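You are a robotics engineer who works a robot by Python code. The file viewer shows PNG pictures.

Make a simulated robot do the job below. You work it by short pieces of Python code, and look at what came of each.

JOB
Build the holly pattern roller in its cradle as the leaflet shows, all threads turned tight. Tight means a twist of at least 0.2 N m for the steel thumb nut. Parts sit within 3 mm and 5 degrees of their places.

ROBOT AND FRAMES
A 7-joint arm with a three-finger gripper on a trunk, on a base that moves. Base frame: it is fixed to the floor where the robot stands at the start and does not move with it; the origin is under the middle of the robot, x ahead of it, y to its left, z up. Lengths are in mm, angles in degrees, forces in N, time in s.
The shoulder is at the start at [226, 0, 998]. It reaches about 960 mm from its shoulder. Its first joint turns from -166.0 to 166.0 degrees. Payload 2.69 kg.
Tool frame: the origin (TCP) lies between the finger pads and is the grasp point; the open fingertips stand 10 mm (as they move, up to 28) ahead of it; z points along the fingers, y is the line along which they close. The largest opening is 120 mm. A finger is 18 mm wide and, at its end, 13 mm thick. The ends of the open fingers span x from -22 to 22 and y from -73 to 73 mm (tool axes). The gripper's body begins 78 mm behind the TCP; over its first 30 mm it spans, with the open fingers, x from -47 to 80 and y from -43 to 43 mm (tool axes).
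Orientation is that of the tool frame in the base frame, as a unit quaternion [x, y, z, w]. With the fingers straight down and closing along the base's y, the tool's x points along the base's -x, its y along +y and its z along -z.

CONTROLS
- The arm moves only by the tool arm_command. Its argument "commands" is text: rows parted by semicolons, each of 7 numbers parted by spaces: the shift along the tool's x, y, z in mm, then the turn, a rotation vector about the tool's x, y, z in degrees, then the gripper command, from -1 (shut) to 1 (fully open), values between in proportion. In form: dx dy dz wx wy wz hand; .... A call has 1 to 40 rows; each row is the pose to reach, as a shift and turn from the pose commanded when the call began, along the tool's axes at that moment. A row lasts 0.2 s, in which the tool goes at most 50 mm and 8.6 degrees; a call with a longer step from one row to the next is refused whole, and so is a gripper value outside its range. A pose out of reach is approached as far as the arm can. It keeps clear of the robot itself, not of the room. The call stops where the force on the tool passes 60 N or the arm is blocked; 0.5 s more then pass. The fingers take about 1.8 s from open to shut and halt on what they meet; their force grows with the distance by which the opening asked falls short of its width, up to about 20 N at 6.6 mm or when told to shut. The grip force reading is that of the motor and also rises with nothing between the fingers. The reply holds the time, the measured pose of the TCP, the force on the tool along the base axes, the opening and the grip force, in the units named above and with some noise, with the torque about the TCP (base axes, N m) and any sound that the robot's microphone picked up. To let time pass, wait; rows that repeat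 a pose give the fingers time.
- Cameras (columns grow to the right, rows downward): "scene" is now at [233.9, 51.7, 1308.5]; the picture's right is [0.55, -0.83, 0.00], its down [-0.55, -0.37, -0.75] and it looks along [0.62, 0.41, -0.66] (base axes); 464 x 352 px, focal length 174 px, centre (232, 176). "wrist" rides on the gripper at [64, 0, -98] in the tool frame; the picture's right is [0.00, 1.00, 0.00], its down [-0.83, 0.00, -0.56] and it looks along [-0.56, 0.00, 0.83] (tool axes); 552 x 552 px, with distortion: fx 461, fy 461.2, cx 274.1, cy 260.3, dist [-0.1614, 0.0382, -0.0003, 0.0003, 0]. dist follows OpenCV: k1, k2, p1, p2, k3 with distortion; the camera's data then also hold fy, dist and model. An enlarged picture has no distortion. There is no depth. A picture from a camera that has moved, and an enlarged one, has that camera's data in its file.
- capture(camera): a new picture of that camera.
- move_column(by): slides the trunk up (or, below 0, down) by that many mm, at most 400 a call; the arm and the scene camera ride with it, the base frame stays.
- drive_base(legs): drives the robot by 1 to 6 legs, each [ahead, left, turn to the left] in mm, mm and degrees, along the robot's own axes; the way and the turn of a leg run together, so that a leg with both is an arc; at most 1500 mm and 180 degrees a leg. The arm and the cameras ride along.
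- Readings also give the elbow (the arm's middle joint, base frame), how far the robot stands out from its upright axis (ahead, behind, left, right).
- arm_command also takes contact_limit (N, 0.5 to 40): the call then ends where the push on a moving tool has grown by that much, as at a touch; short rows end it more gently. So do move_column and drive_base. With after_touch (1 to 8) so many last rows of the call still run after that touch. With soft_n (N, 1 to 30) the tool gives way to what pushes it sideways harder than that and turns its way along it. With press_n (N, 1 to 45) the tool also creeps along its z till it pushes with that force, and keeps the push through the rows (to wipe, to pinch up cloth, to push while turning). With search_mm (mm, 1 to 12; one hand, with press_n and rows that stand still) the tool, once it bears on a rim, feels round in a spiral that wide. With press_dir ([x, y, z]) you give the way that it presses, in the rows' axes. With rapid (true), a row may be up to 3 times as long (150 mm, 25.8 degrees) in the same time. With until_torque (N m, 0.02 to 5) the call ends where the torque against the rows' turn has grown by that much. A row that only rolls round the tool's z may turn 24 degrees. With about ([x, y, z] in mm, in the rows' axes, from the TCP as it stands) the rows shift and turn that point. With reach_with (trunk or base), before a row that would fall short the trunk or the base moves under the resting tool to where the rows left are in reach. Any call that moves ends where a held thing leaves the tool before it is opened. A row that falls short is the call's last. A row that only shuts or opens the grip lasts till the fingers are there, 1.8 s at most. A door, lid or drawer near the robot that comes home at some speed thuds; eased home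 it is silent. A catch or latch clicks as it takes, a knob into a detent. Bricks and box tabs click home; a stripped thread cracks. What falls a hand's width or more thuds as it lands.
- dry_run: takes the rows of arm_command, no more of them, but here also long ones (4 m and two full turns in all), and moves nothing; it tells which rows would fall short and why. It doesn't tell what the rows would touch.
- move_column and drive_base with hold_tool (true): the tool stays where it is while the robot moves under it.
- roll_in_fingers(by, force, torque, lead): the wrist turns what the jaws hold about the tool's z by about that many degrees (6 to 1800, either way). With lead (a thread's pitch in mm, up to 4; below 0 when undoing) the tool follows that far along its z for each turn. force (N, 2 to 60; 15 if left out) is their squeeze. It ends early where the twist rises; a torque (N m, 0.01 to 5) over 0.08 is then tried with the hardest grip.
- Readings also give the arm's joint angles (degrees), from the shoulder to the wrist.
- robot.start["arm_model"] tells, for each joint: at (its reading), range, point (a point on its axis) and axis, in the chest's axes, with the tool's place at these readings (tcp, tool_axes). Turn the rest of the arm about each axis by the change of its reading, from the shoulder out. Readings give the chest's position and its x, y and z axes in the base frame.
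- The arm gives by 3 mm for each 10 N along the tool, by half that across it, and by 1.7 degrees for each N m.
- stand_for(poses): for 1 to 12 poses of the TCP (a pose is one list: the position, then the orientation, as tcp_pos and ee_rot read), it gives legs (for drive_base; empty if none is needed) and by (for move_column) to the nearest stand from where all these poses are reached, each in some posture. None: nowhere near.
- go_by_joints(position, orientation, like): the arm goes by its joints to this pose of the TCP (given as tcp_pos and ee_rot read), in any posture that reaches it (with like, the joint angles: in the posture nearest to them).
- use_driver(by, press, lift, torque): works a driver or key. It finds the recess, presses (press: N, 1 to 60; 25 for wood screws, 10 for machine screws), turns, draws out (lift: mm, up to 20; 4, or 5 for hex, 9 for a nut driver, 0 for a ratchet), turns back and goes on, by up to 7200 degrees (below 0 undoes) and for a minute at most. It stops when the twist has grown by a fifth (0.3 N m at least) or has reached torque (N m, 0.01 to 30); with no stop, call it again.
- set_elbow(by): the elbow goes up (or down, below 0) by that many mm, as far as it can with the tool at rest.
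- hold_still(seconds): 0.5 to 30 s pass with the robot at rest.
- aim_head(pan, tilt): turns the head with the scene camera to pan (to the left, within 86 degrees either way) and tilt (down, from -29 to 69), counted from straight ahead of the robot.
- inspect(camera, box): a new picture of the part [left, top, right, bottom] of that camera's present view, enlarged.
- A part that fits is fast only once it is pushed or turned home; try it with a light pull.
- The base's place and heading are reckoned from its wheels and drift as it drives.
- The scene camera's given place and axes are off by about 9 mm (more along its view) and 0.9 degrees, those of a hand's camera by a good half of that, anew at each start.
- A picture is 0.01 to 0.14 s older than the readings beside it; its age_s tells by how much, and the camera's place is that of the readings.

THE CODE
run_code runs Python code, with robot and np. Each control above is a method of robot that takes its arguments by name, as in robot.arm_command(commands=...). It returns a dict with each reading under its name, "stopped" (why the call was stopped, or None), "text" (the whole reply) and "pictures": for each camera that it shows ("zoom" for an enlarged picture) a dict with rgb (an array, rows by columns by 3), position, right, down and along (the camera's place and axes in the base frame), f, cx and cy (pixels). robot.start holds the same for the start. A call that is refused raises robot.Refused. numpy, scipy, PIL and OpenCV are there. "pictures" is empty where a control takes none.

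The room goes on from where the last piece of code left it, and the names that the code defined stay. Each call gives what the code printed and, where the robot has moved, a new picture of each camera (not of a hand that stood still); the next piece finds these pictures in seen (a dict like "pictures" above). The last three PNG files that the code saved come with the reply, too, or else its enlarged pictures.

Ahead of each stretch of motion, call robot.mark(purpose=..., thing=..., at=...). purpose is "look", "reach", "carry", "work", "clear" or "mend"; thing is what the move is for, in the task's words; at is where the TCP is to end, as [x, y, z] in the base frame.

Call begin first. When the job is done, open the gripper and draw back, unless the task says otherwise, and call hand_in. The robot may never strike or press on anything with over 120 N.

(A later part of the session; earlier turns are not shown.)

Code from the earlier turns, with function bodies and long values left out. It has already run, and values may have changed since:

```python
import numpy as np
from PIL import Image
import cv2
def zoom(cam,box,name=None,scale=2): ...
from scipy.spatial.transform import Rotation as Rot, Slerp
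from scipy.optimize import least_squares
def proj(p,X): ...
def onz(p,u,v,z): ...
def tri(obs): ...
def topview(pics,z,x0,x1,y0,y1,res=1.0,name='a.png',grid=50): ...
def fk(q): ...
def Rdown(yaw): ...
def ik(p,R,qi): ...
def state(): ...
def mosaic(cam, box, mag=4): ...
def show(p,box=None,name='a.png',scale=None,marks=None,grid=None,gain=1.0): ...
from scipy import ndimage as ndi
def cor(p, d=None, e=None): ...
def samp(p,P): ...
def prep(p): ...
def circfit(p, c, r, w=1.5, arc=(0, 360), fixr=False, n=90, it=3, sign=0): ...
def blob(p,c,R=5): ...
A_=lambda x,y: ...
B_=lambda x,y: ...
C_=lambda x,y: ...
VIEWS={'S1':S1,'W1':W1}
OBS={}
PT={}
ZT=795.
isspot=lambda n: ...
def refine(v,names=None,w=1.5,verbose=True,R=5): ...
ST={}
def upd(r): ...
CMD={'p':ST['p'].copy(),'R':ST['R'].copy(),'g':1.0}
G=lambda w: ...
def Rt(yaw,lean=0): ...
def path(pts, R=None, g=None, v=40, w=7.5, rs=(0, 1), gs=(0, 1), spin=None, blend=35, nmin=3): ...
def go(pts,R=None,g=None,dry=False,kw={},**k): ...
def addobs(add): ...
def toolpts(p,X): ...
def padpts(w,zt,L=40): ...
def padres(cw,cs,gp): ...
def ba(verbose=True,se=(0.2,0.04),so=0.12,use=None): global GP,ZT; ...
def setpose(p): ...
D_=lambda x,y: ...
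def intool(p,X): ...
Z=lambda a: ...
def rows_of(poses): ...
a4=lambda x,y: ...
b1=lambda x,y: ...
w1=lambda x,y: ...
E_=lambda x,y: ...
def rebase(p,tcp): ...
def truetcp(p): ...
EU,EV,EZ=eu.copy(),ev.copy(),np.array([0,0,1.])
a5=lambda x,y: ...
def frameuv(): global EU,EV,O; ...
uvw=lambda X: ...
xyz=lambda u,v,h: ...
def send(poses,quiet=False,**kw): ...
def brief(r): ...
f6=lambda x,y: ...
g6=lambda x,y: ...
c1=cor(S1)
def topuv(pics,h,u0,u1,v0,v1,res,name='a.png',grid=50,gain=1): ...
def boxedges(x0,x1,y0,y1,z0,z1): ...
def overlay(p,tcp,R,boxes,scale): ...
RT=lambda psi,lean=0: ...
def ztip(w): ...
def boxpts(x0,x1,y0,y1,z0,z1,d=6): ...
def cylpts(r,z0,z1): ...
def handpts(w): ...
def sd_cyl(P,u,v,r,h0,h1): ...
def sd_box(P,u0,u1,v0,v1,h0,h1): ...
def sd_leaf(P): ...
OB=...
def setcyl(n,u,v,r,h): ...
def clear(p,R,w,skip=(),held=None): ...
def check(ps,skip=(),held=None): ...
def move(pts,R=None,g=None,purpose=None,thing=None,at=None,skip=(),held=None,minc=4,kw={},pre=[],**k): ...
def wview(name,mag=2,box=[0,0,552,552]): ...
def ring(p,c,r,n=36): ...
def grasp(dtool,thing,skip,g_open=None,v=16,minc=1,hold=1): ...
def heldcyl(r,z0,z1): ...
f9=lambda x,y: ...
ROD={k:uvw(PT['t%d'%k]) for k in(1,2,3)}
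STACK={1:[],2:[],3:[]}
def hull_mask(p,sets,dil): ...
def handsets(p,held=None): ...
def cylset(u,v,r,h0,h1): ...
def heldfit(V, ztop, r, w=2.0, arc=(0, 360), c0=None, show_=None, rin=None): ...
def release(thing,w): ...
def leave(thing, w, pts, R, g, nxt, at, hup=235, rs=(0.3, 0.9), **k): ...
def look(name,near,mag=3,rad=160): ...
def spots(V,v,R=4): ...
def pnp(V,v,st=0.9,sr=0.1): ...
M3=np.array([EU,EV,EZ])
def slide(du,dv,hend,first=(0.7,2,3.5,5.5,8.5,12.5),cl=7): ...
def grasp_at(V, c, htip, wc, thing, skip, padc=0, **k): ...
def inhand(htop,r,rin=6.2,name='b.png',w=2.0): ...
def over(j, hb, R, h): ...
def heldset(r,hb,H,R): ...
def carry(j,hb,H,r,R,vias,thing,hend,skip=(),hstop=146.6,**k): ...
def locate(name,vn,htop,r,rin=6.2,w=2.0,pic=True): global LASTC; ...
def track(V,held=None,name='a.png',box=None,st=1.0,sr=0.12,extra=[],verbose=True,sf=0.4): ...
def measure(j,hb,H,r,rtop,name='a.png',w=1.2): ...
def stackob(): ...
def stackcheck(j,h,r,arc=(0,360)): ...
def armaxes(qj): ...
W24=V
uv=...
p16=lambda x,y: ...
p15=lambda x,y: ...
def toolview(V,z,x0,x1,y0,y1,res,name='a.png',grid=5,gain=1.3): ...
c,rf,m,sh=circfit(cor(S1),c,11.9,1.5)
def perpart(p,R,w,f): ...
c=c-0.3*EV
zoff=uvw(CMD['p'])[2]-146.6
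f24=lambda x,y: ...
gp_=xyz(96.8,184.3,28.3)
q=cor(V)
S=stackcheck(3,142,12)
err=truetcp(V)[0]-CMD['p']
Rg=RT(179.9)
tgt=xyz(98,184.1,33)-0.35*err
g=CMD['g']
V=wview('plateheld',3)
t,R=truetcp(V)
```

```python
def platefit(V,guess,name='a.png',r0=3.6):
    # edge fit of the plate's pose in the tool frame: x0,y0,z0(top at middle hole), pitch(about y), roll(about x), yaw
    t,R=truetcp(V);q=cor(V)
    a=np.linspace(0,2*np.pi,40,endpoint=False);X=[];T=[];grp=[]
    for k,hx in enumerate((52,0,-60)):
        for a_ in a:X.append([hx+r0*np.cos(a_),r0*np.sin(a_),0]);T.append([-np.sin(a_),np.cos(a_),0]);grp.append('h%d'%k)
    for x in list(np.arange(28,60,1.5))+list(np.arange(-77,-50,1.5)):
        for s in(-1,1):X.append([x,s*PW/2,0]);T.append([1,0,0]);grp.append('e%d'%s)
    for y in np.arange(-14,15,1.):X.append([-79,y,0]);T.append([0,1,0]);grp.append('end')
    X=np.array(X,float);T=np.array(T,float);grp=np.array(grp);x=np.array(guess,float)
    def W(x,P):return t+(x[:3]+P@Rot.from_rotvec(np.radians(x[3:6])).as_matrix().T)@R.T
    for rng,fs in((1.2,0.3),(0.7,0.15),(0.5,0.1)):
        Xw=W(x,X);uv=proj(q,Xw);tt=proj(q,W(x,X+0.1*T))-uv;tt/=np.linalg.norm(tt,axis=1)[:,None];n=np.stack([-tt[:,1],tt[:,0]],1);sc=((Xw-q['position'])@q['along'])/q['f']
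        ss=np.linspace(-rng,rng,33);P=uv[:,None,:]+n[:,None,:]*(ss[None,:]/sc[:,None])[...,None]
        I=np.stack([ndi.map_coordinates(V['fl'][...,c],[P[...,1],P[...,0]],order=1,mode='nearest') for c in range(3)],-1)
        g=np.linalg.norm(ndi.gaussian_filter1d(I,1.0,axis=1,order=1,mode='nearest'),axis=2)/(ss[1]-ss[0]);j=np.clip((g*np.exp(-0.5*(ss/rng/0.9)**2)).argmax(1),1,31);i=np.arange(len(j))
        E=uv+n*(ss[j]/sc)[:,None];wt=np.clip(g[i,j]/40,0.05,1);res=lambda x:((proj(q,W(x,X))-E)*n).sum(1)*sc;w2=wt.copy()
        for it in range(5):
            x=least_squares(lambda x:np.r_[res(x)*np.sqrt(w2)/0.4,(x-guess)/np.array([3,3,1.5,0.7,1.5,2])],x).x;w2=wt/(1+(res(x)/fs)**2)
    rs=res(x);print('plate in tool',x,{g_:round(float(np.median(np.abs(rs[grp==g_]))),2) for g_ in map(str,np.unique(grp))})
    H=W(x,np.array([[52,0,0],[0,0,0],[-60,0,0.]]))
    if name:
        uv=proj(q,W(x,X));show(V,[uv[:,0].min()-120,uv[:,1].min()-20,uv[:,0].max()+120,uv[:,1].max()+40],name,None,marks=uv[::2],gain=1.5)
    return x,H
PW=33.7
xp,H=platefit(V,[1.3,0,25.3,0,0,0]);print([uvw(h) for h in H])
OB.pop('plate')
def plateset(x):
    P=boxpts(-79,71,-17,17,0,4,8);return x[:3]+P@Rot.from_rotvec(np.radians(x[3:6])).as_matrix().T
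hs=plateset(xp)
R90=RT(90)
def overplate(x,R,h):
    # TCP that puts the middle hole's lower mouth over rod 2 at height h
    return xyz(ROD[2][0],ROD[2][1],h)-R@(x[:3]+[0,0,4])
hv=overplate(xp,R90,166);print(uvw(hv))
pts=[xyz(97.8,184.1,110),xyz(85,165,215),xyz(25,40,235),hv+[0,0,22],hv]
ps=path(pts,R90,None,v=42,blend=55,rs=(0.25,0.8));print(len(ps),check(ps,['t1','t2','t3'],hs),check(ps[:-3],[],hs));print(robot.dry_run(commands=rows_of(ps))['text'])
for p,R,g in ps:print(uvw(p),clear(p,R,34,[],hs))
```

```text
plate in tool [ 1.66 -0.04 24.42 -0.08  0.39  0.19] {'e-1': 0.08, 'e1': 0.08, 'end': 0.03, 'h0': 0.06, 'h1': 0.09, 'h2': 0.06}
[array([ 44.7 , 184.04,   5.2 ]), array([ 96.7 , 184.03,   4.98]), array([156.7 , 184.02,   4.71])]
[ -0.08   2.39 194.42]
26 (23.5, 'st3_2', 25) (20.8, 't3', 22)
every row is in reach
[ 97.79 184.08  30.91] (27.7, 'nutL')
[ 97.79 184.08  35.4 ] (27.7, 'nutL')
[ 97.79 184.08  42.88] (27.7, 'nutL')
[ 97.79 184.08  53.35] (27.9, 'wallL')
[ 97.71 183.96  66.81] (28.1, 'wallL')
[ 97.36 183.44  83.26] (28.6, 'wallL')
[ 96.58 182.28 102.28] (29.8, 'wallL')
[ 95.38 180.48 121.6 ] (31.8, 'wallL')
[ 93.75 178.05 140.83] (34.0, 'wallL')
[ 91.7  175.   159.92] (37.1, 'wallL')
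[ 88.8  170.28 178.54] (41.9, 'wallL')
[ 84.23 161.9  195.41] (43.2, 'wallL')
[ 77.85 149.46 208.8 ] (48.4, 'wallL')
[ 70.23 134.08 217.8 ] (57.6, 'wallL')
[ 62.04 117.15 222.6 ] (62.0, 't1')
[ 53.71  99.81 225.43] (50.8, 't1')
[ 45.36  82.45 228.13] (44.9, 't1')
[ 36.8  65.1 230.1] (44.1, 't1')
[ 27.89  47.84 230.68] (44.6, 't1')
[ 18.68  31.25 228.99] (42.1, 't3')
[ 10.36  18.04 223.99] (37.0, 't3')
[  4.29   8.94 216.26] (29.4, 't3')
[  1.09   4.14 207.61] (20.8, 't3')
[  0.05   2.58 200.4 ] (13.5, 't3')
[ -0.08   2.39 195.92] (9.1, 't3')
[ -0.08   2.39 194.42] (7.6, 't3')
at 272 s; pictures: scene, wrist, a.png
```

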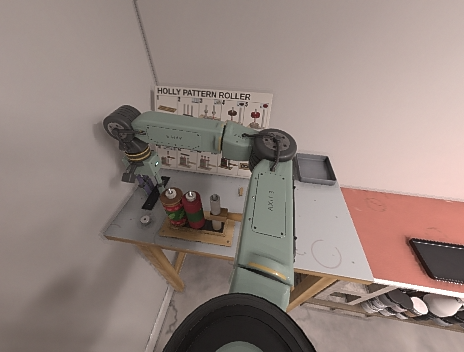

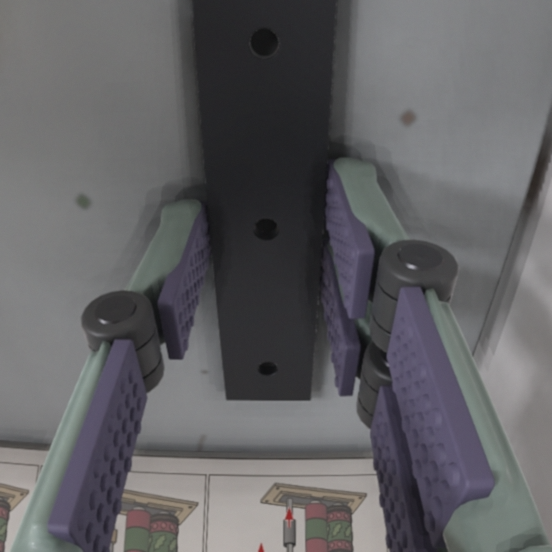

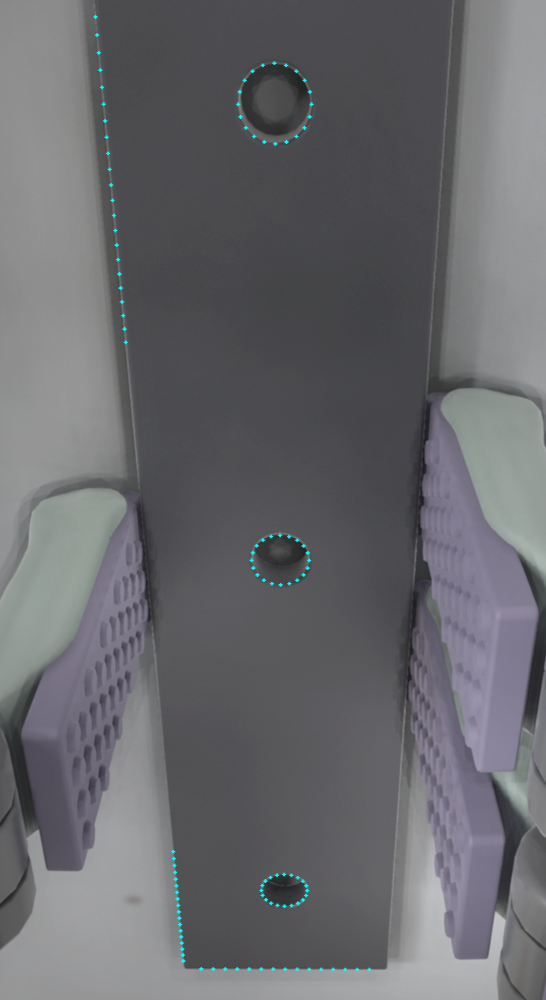

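```python
R90=RT(90.08)
def overplate(x,R,h):return xyz(ROD[2][0],ROD[2][1],h)-R@np.array([x[0],x[1],29.3])
hv=overplate(xp,R90,164)
pts=[xyz(97.8,184.1,110),xyz(85,165,215),xyz(25,40,235),hv+[0,0,22],hv]
r=move(pts,R90,None,'carry','black top plate',overplate(xp,R90,144),skip=['t1','t2','t3'],held=hs,v=42,blend=55,rs=(0.25,0.8))
V=wview(None,3);show(V,None,'b.png',None,gain=1.3)
xp2,H=platefit(V,xp);print([uvw(h) for h in H])
```

```text
rows 26 clearance (22.4, 'st3_2', 25)
time=277.3 | tcp_pos=[608.4, 502.9, 1012.7] | wrist_force=[0.0, 0.3, -0.9] | ft_torque=[-0.05, 0.03, 0.01] | grip_width=34.2 | grasp_force=20.3 | joint angles=[43.0, 114.1, -57.6, 123.6, -51.5, 100.6, 0.6] | chest z 996.6
plate in tool [ 1.8  -0.01 24.29 -0.13  0.43  0.19] {'e-1': 0.02, 'e1': 0.04, 'end': 0.01, 'h0': 0.04, 'h1': 0.2, 'h2': 0.2}
[array([  0.08,  56.28, 169.02]), array([  0.17,   4.28, 168.86]), array([  0.27, -55.72, 168.67])]
at 277 s; pictures: scene, wrist, b.png, a.png
```

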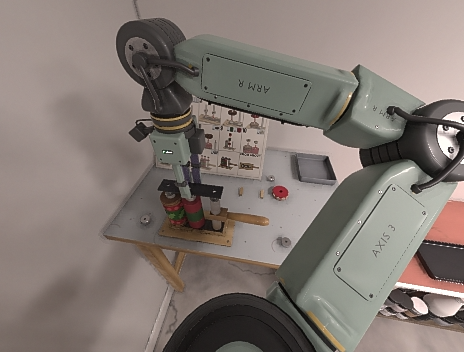

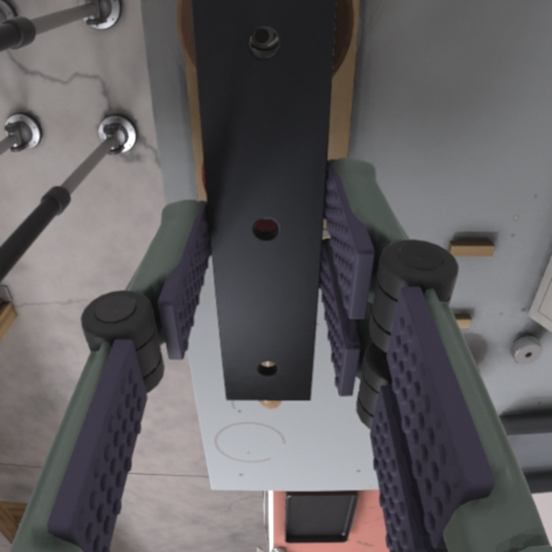

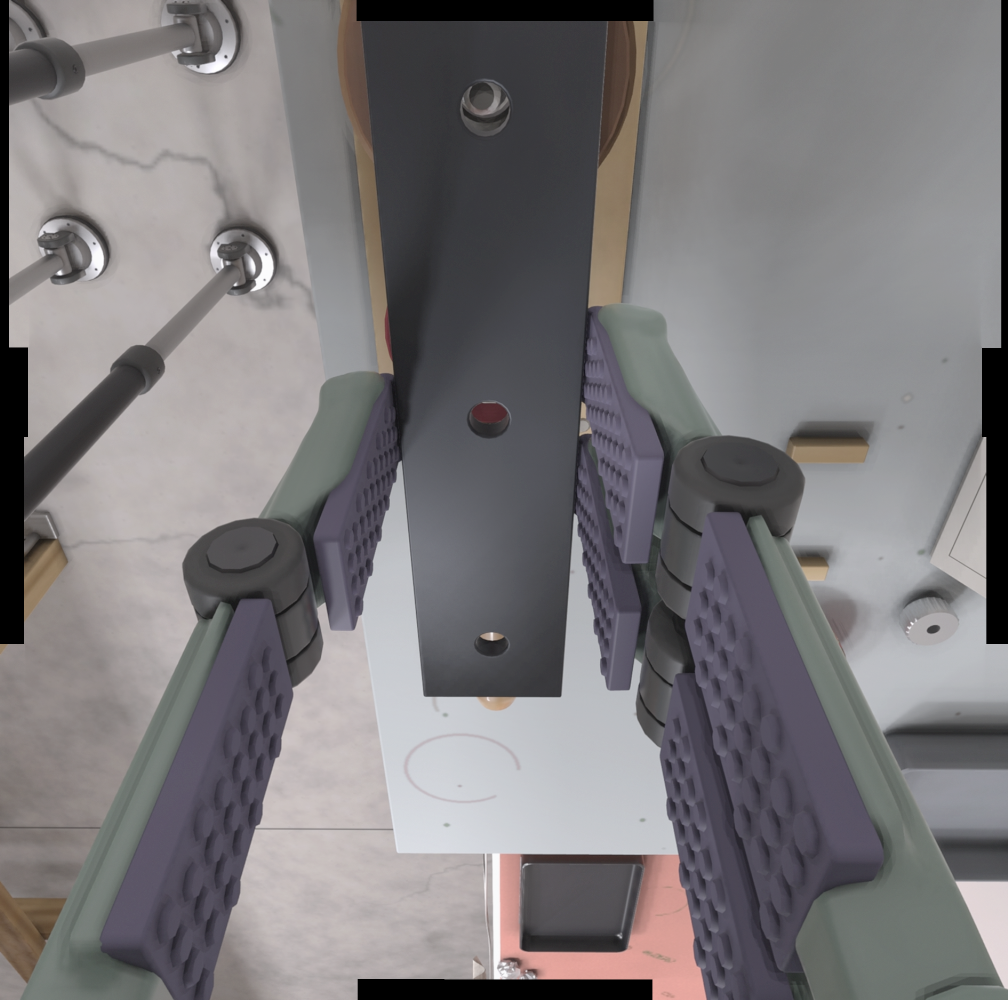

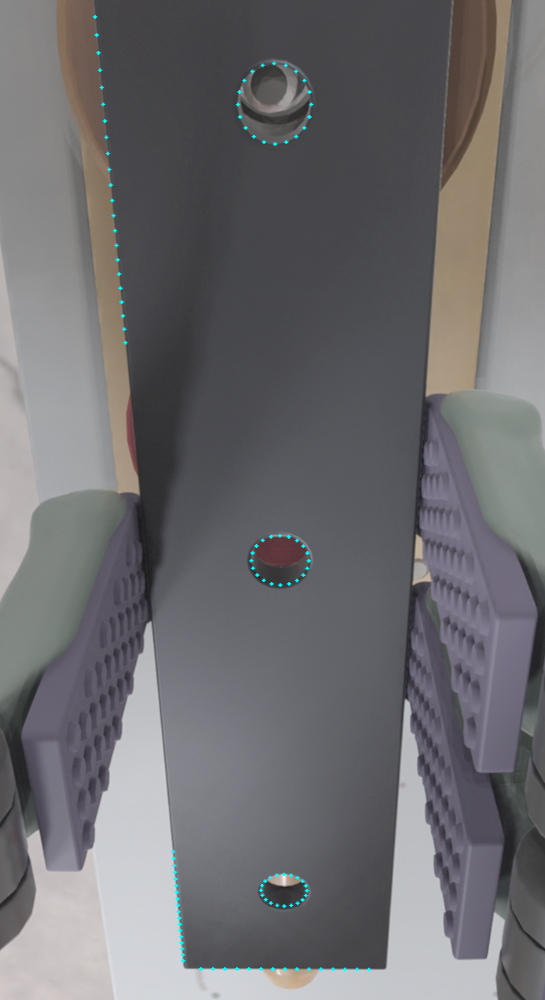

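```python
V=wview('platehov',3);spots(V,'platehov');pnp(V,'platehov');t,R=truetcp(V);print('tcp err',M3@(t-CMD['p']),'rot err',np.degrees(Rot.from_matrix(R@CMD['R'].T).as_rotvec()))
xp2,H=platefit(V,xp,name=None);print([uvw(h) for h in H])
Z6=wview(None,6,[218,0,310,92]);Z6['e']=V['e'];q=cor(Z6)
c,rf,m,sh=circfit(q,xyz(*ROD[1]),1.9,0.7);print('tip',uvw(c),rf,sh)
c1,rf1,m,sh=circfit(q,H[0],3.6,0.4);print('hole',uvw(c1),rf1,sh)
uv=ring(q,H[0],7);show(Z6,[*uv.min(0),*uv.max(0)],'a.png',None,marks=np.vstack([ring(q,c,rf,16),ring(q,c1,rf1),ring(q,np.r_[c1[:2],ZT+158.1],1.9,8)]),gain=1.5)
S=prep(mosaic('scene',[150,168,232,230],6));show(S,None,'b.png',None,gain=1.3)
```

```text
spots []
tcp err [ 0.33  0.2  -0.15] rot err [-0.28  0.09  0.19]
plate in tool [ 1.8  -0.02 24.29 -0.12  0.43  0.19] {'e-1': 0.03, 'e1': 0.04, 'end': 0.01, 'h0': 0.04, 'h1': 0.2, 'h2': 0.2}
[array([  0.08,  56.28, 169.02]), array([  0.17,   4.28, 168.86]), array([  0.28, -55.72, 168.67])]
Traceback (most recent call last):
  File "code102", line 3, in <module>
    Z6=wview(None,6,[218,0,310,92]);Z6['e']=V['e'];q=cor(Z6)
                                            ~^^^^^
KeyError: 'e'
at 277 s; pictures: 1121_zoom.png, 1122_zoom.png, 1123_zoom.png
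```

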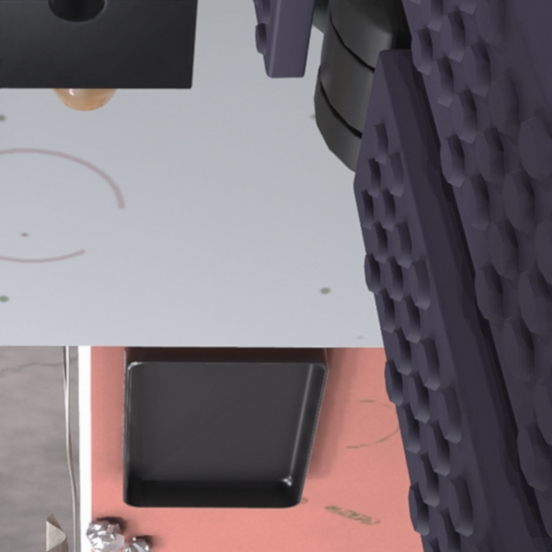

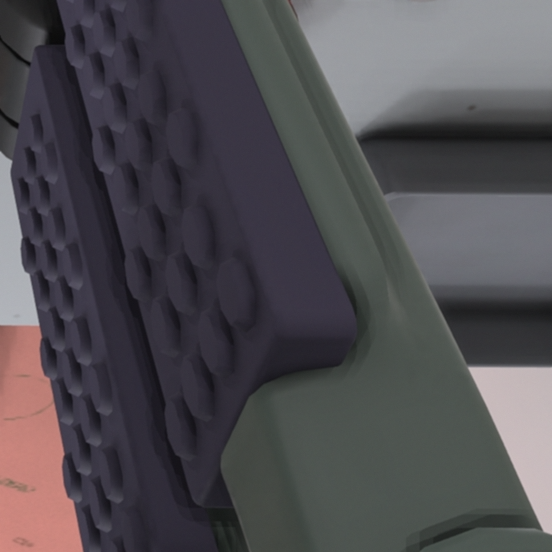

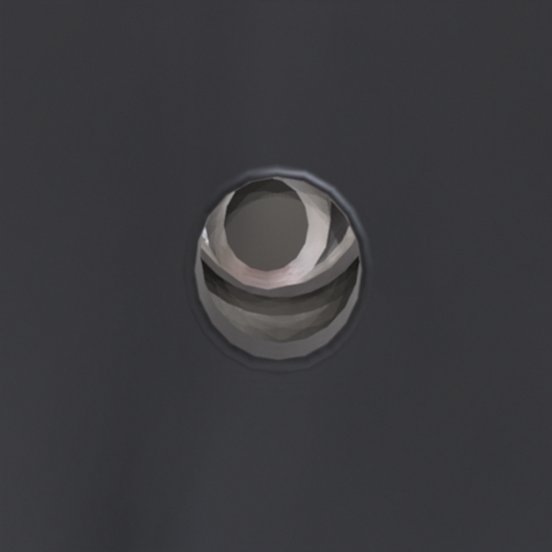

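```python
hs=plateset(xp2)
e=track(V,hs,name='c.png');t,R=truetcp(V);print('tcp err',M3@(t-CMD['p']),'rot err',np.degrees(Rot.from_matrix(R@CMD['R'].T).as_rotvec()))
xp2,H=platefit(V,xp,name=None);print([uvw(h) for h in H],V['rod'])
Z6['e']=V['e'];q=cor(Z6)
c,rf,m,sh=circfit(q,xyz(*ROD[1]),1.9,0.7);print('tip',uvw(c),rf,sh)
c1,rf1,m,sh=circfit(q,H[0],3.9,0.4);print('hole',uvw(c1),rf1,sh)
uv=ring(q,H[0],7);show(Z6,[*uv.min(0),*uv.max(0)],'a.png',None,marks=np.vstack([ring(q,c,rf,16),ring(q,c1,rf1),ring(q,np.r_[c1[:2],ZT+158.1],1.9,8)]),gain=1.5)
S=prep(mosaic('scene',[150,168,232,230],6));show(S,None,'b.png',None,gain=1.3)
```

```text
e [ 0.6  -0.02  0.04  0.   -0.03 -0.04] frame [0. 0. 0.] n 60 inl 1.0 {'bu-1': 0.01, 'bu1': 0.0}
tcp err [ 0.98  0.2  -0.2 ] rot err [-0.27  0.04  0.17]
plate in tool [ 1.8  -0.02 24.29 -0.12  0.43  0.19] {'e-1': 0.03, 'e1': 0.04, 'end': 0.01, 'h0': 0.04, 'h1': 0.2, 'h2': 0.2}
[array([  0.77,  56.28, 168.97]), array([  0.84,   4.28, 168.81]), array([  0.92, -55.72, 168.62])] {1: array([  0.14,  56.02, 158.12]), 2: array([ -0.12,   4.05, 158.1 ]), 3: array([ -0.08, -55.92, 158.22])}
tip [  0.22  56.09 158.12] 2.3318963510840303 0.8666666666666667
hole [  0.75  56.24 168.97] 3.5515135711531802 0.8777777777777778
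at 277 s; pictures: c.png, a.png, b.png
```

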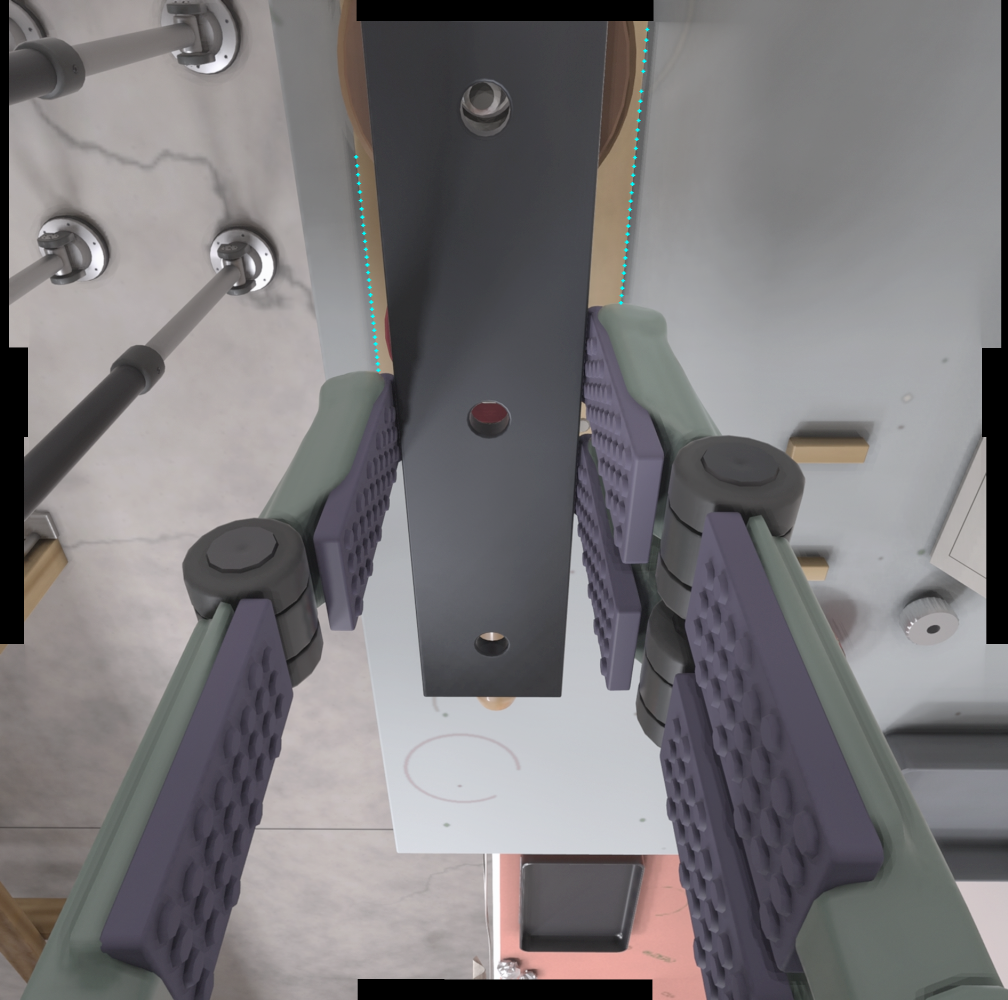

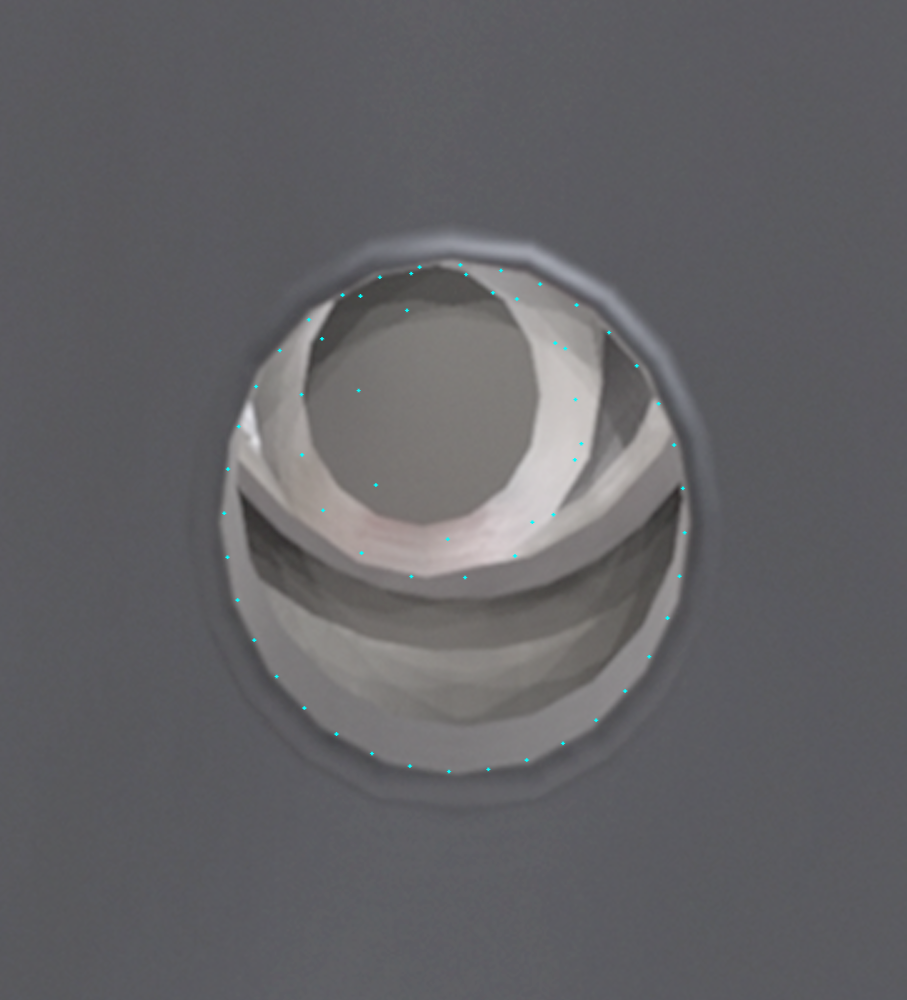

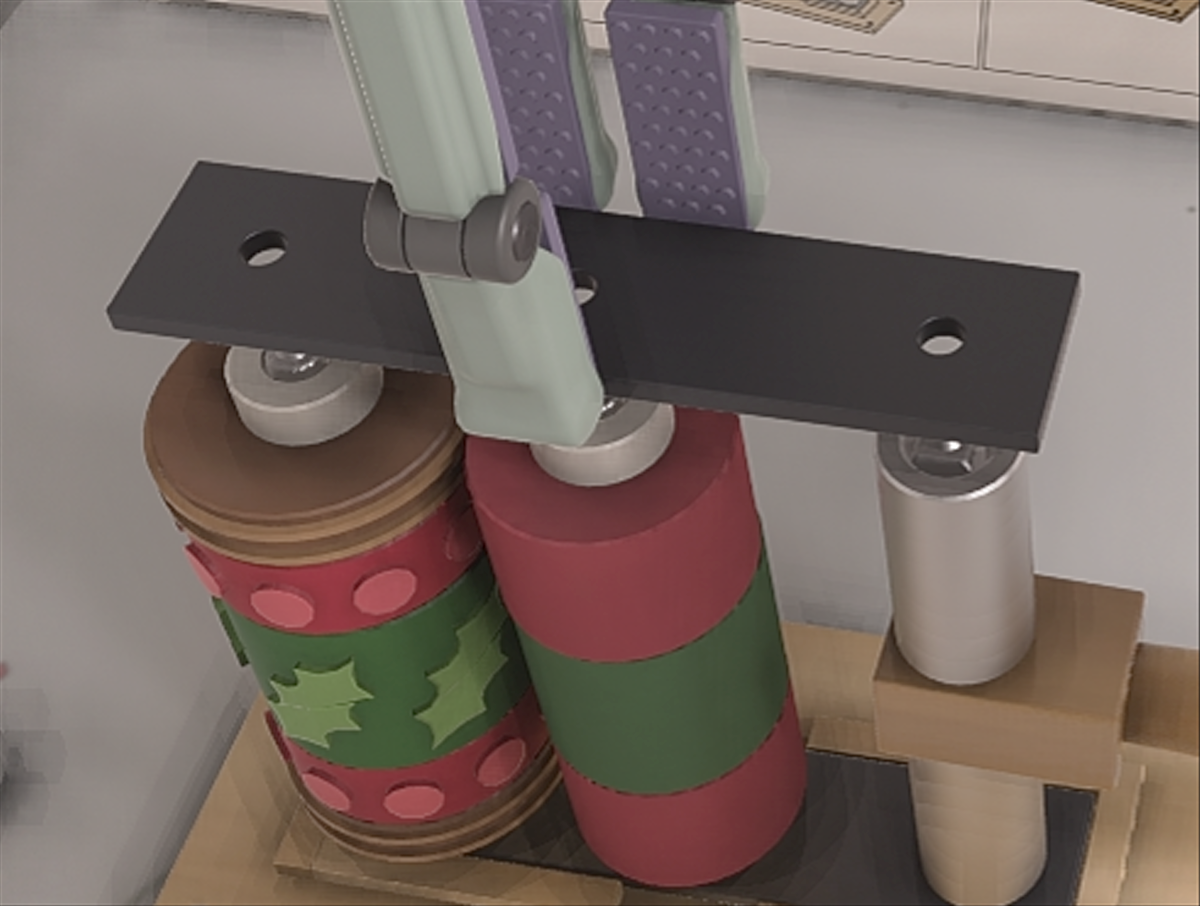

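```python
p1=CMD['p']-0.5*EU-0.12*EV;R=RT(90.0);print(uvw(p1))
robot.mark(purpose='carry',thing='black top plate',at=(p1-20*EZ).round(1).tolist())
r=send([(p1-d*EZ,R,-1) for d in (1.5,4,6.5,9,12.5,16,18.5,20,21,22)],contact_limit=5)
print(uvw(CMD['p']),uvw(ST['p']))
V=wview(None,3);e=track(V,hs,name=None);t,R=truetcp(V);xp3,H=platefit(V,xp2,name='a.png');print([uvw(h) for h in H])
S=prep(mosaic('scene',[150,172,232,234],6));show(S,None,'b.png',None,gain=1.3)
```

```text
[ -0.58   2.27 193.3 ]
time=280.0 | tcp_pos=[607.0, 500.0, 992.3] | wrist_force=[-0.1, -0.4, -0.6] | ft_torque=[0.02, -0.02, 0.01] | grip_width=34.2 | grasp_force=19.8 | joint angles=[43.1, 113.0, -59.4, 126.1, -53.2, 98.7, 1.3] | chest z 996.6 stopped in row 10: the force on the tool changed by as much as was asked; the commanded pose now lies on the row's line, as far along as the tool got
[ -0.58   2.27 172.41] [ -0.94   0.52 172.41]
e [ 0.12  0.47 -0.7   0.02  0.   -0.02] frame [0. 0. 0.] n 40 inl 1.0 {'bu-1': -0.02, 'bu1': 0.04}
plate in tool [ 1.49  0.01 24.35  0.05  0.62  0.21] {'e-1': 0.04, 'e1': 0.04, 'end': 0.01, 'h0': 0.15, 'h1': 0.19, 'h2': 0.14}
[array([ -0.63,  55.15, 149.39]), array([ -0.62,   3.15, 148.93]), array([ -0.61, -56.84, 148.39])]
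at 280 s; pictures: scene, wrist, a.png, b.png
```

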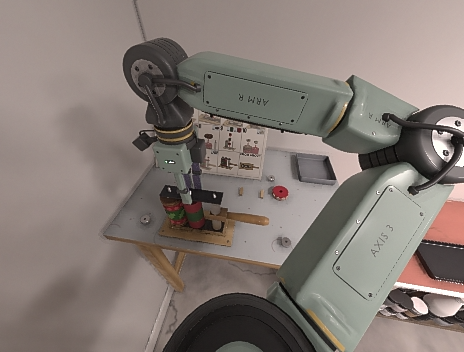

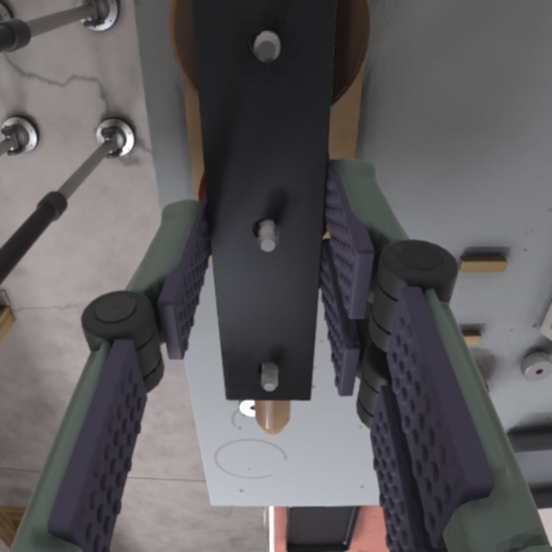

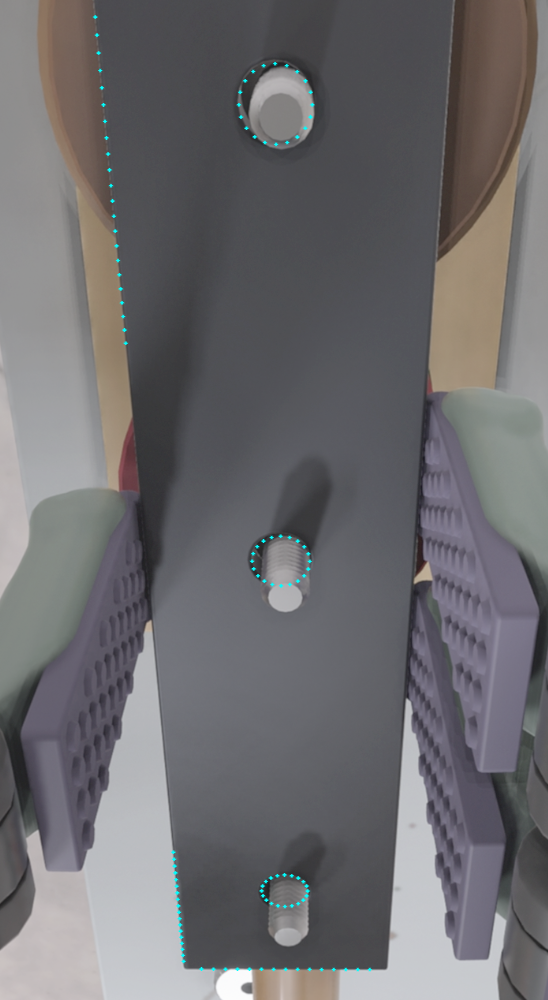

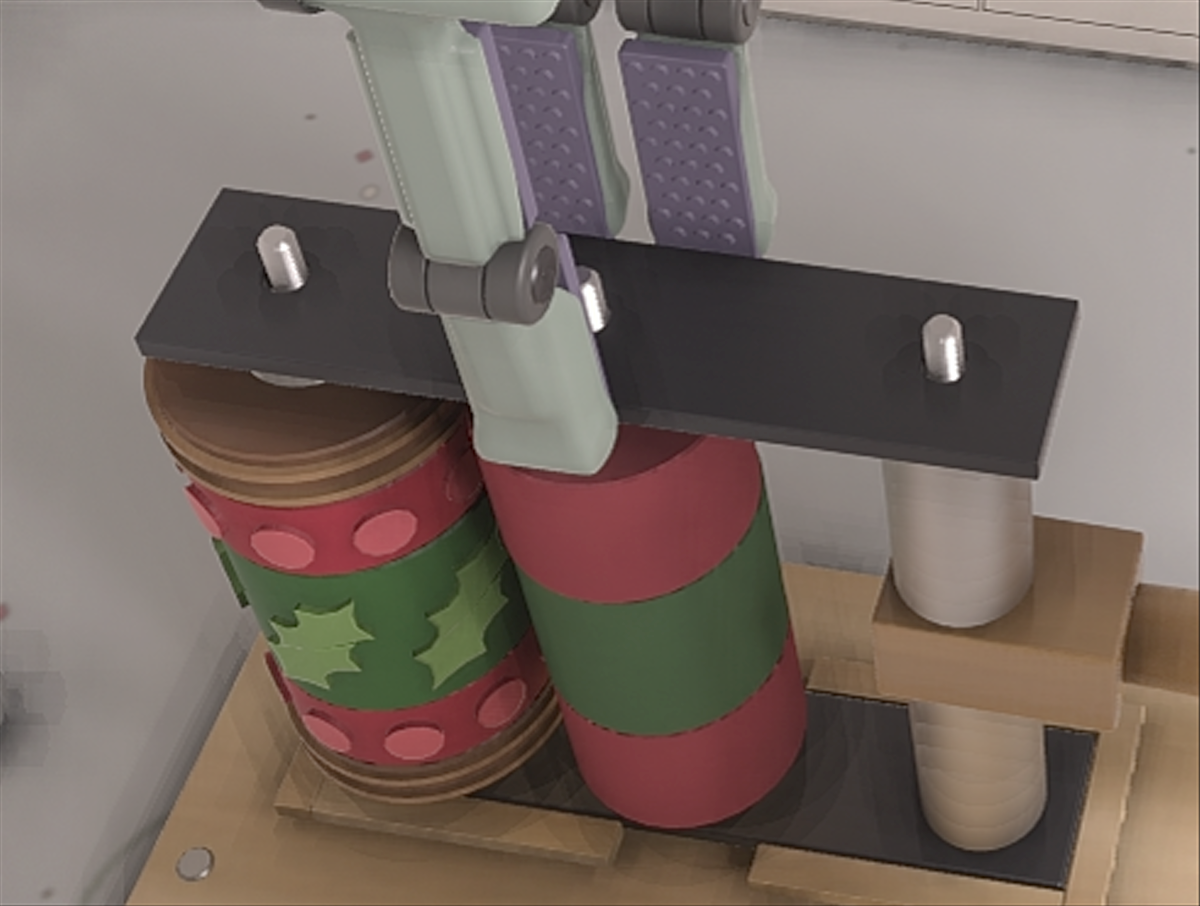

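```python
z1=zoom('scene',[108,190,186,249]);z2=zoom('scene',[245,212,323,271]);z3=zoom('scene',[232,152,310,211])
def crop(z,name,h=8,R=30):
    z=prep(dict(z));z['cam']='scene';z['e']=np.zeros(6);q=cor(z);uv=ring(q,np.r_[PT[name][:2],ZT+h],R);c=uv.mean(0);s=np.abs(uv-c).max()
    return show(z,[c[0]-s,c[1]-s,c[0]+s,c[1]+s],None,440/(2*s),gain=1.2)[:420,:420]
ims=[crop(z1,'nutL'),crop(z2,'nutF'),crop(z3,'nutB')];print([i.shape for i in ims])
Image.fromarray(np.hstack([cv2.resize(i,(420,420)) for i in ims])).save('a.png')
S=prep(mosaic('scene',[200,140,272,182],6));show(S,None,'b.png',None,gain=1.2)
print({k:uvw(PT[k]) for k in ('nutL','nutF','nutB')}, list(VIEWS))
```

```text
[(420, 420, 3), (420, 420, 3), (420, 420, 3)]
{'nutL': array([-15.09, 160.91,  16.11]), 'nutF': array([ -16.5 , -252.  ,   16.09]), 'nutB': array([ 227.24, -211.94,   15.46])} ['S1', 'W1', 'W2', 'W3', 'W4', 'W5', 'W6', 'S6', 'W7', 'W9', 'W10', 'W12', 'W13', 'W15', 'W16', 'W17', 'W18', 'W19', 'W20', 'W21', 'W22', 'W23', 'W25', 'W26', 'W27', 'W28', 'W29', 'plateheld', 'platehov']
at 280 s; pictures: a.png, b.png
```

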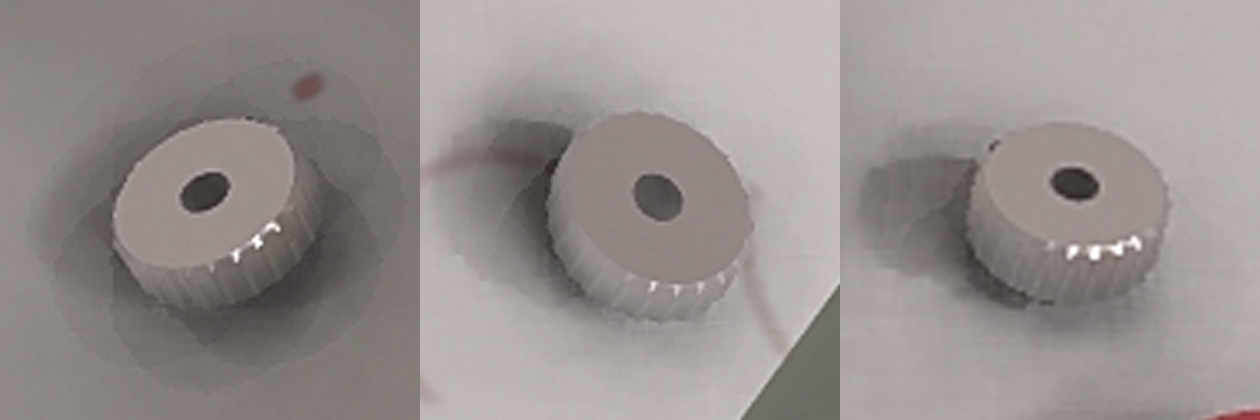

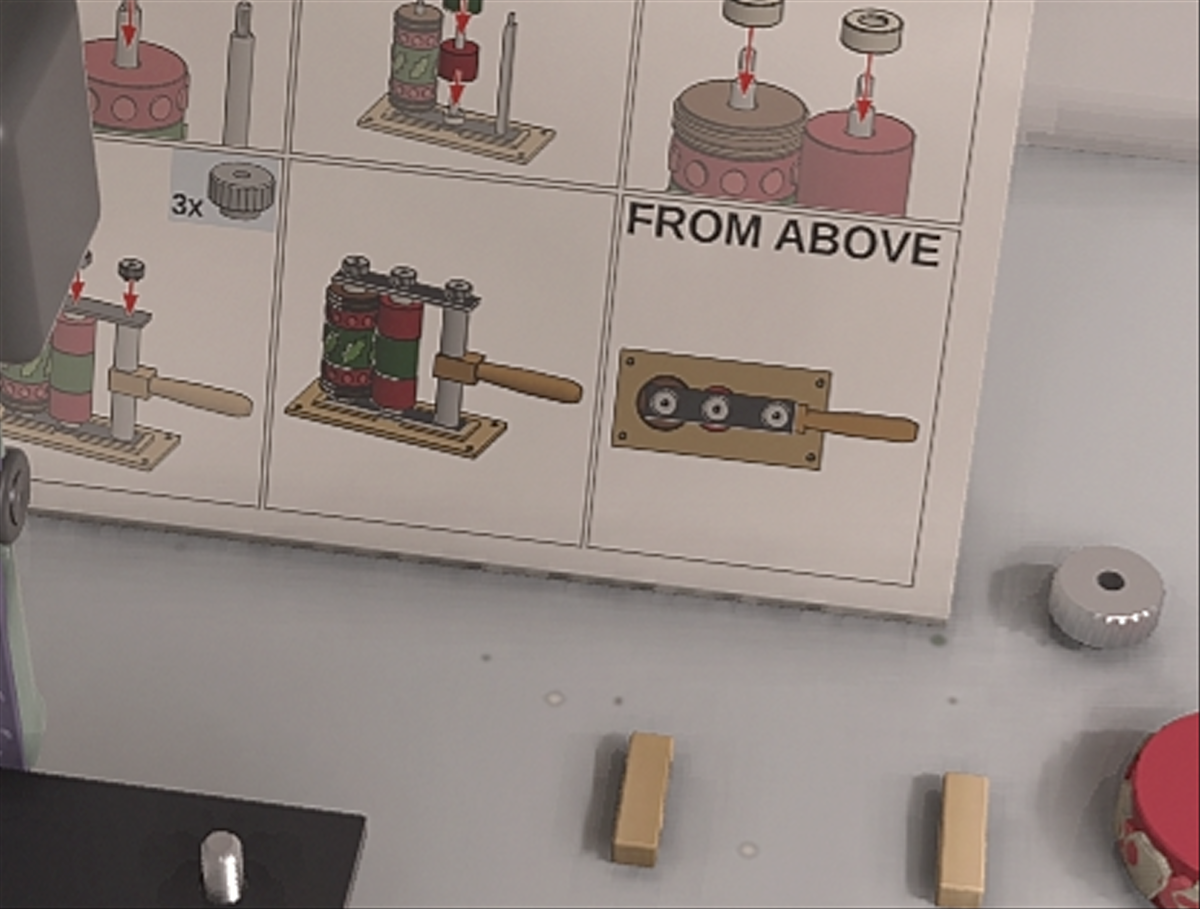

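```python
OB['top']=lambda P:sd_box(P,-17,17,-75,75,144,149) if False else np.linalg.norm(np.maximum(np.abs(P-np.array([0,0,146.5]))-np.array([17,75,2.5]),0),axis=1)
nl=uvw(PT['nutL'])
for psi in (90,110,120,135,150,165,180,200):
    print(psi,[clear(xyz(nl[0],nl[1],h),RT(psi),42,['nutL']) for h in (33,65,110,160)])
for n in ('nutF','nutB'):
    c=uvw(PT[n])
    for psi in (0,45,90,120,135,150,180,210):
        print(n,psi,[clear(xyz(c[0],c[1],h),RT(psi),42,[n]) for h in (33,65,110,160)])
print(ST['r']['text'])
```

```text
90 [(20.1, 'wallL'), (20.1, 'wallL'), (20.1, 'wallL'), (20.1, 'wallL')]
110 [(19.6, 'wallL'), (19.6, 'wallL'), (19.6, 'wallL'), (19.6, 'wallL')]
120 [(23.1, 'wallL'), (23.1, 'wallL'), (23.1, 'wallL'), (23.1, 'wallL')]
135 [(25.1, 'cradle'), (32.8, 'wallL'), (32.8, 'wallL'), (32.8, 'wallL')]
150 [(21.5, 'cradle'), (30.5, 'st1_5'), (41.0, 'st1_5'), (46.7, 'st1_5')]
165 [(20.3, 'cradle'), (30.7, 'st1_5'), (36.3, 'st1_5'), (42.9, 'st1_5')]
180 [(21.4, 'cradle'), (33.7, 'cradle'), (36.0, 'st1_5'), (42.7, 'st1_5')]
200 [(20.4, 'cradle'), (33.1, 'cradle'), (35.7, 'st1_5'), (42.4, 'st1_5')]
nutF 0 [(13.1, 'handle'), (13.0, 'handle'), (19.5, 'handle'), (48.2, 'handle')]
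nutF 45 [(27.8, 'handle'), (30.4, 'handle'), (32.4, 'handle'), (54.7, 'handle')]
nutF 90 [(30.1, 'handle'), (30.0, 'handle'), (32.0, 'handle'), (54.5, 'handle')]
nutF 120 [(12.9, 'handle'), (12.7, 'handle'), (17.7, 'handle'), (47.5, 'handle')]
nutF 135 [(8.3, 'handle'), (8.0, 'handle'), (14.0, 'handle'), (46.3, 'handle')]
nutF 150 [(8.3, 'handle'), (8.1, 'handle'), (14.6, 'handle'), (46.4, 'handle')]
nutF 180 [(13.1, 'handle'), (13.0, 'handle'), (19.5, 'handle'), (48.2, 'handle')]
nutF 210 [(8.0, 'handle'), (7.7, 'handle'), (13.4, 'handle'), (46.1, 'handle')]
nutB 0 [(1.5, 'leaf'), (2.5, 'leaf'), (17.1, 'leaf'), (23.2, 'leaf')]
nutB 45 [(-2.4, 'leaf'), (-2.4, 'leaf'), (3.5, 'leaf'), (21.8, 'leaf')]
nutB 90 [(10.9, 'leaf'), (12.9, 'leaf'), (13.1, 'leaf'), (18.9, 'leaf')]
nutB 120 [(-1.8, 'leaf'), (-0.4, 'leaf'), (7.1, 'leaf'), (23.3, 'leaf')]
nutB 135 [(-2.4, 'leaf'), (-0.5, 'leaf'), (10.5, 'leaf'), (23.9, 'leaf')]
nutB 150 [(-2.1, 'leaf'), (2.3, 'leaf'), (10.9, 'leaf'), (20.6, 'leaf')]
nutB 180 [(-2.4, 'leaf'), (1.1, 'leaf'), (5.4, 'leaf'), (23.3, 'leaf')]
nutB 210 [(-2.0, 'leaf'), (4.4, 'leaf'), (19.0, 'leaf'), (36.6, 'leaf')]
time: 280.0
tcp_pos: [607.0, 500.0, 992.3]
ee_rot: [0.627, 0.779, -0.001, 0.001]
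wrist_force: [-0.1, -0.4, -0.6]
ft_torque: [0.02, -0.02, 0.01]
grip_width: 34.2
grasp_force: 19.8
joint angles: [43.1, 113.0, -59.4, 126.1, -53.2, 98.7, 1.3]
elbow: [663.5, 152.3, 1153.5]
joints allow a turn about the tool's z of: [170.0, -180.0]
trunk travel left (down, up): [-574.0, 39.0]
robot x, y, heading: [147.7, 253.4, 11.3]
stands out: [569.0, 306.0, 306.0, 306.0]
chest position: [272.0, 277.2, 996.6]
chest axes: [[0.9803, 0.1976, 0.0], [-0.1976, 0.9803, 0.0], [0.0, 0.0, 1.0]]
head pan, tilt: [10.0, 45.1]
stopped in row 10: the force on the tool changed by as much as was asked; the commanded pose now lies on the row's line, as far along as the tool got
at 280 s; pictures: none, as the robot has not moved
```

```python
release('black top plate',44)
R135=RT(135);u0=uvw(CMD['p'])
hv=xyz(nl[0],nl[1],62)
pts=[xyz(u0[0],u0[1],208),xyz(-8,90,212),xyz(nl[0],nl[1],185),hv]
ps=path(pts,R135,G(42),v=45,blend=45,rs=(0.25,0.8))
for p,R,g in ps:print(uvw(p),clear(p,R,43))
r=move(pts,R135,G(44),'reach','steel thumb nut',xyz(nl[0],nl[1],33),minc=3,v=45,blend=45,rs=(0.25,0.8))
c,V=locate('nutL','N1',16,13,rin=2.8,w=1.5)
```

```text
time=280.5 | tcp_pos=[607.0, 500.0, 992.3] | wrist_force=[-0.5, -0.5, 0.2] | mean force=[-0.08, 0.35, 0.01] | ft_torque=[-0.01, -0.01, 0.02] | grip_width=43.5 | grasp_force=0.1 | joint angles=[43.2, 113.0, -59.4, 126.1, -53.2, 98.7, 1.3] | chest z 996.6
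[ -0.58   2.34 177.12] (3.9, 'top')
[ -0.84   5.38 190.83] (14.4, 'top')
[ -2.32  22.86 205.67] (24.4, 't2')
[ -4.84  52.6  210.19] (26.8, 't1')
[ -7.52  83.07 208.74] (26.7, 't1')
[-10.32 112.95 202.69] (34.5, 'top')
[-13.05 140.51 190.04] (41.0, 'wallL')
[-14.74 157.34 165.09] (27.2, 'wallL')
[-15.09 160.91 134.8 ] (28.0, 'wallL')
[-15.09 160.91 104.44] (32.4, 'wallL')
[-15.09 160.91  80.86] (32.8, 'wallL')
[-15.09 160.91  66.72] (24.2, 'nutL')
[-15.09 160.91  62.  ] (19.9, 'nutL')
rows 13 clearance (4.4, 'top', 0)
time=283.4 | tcp_pos=[559.5, 652.9, 882.1] | wrist_force=[-0.1, 0.1, 0.1] | ft_torque=[0.04, -0.02, 0.0] | grip_width=43.5 | grasp_force=0.0 | joint angles=[12.0, 105.3, -79.2, 119.8, -71.2, 91.5, -26.5] | chest z 995.9
spots []
nutL [-16.15 161.25  16.  ] off map [-1.1   0.11] r 12.17 0.86 bore [-0.14  0.14] 3.34 0.96 in tool [ 1.09 -0.15 46.06]
at 283 s; pictures: scene, wrist, b.png
```

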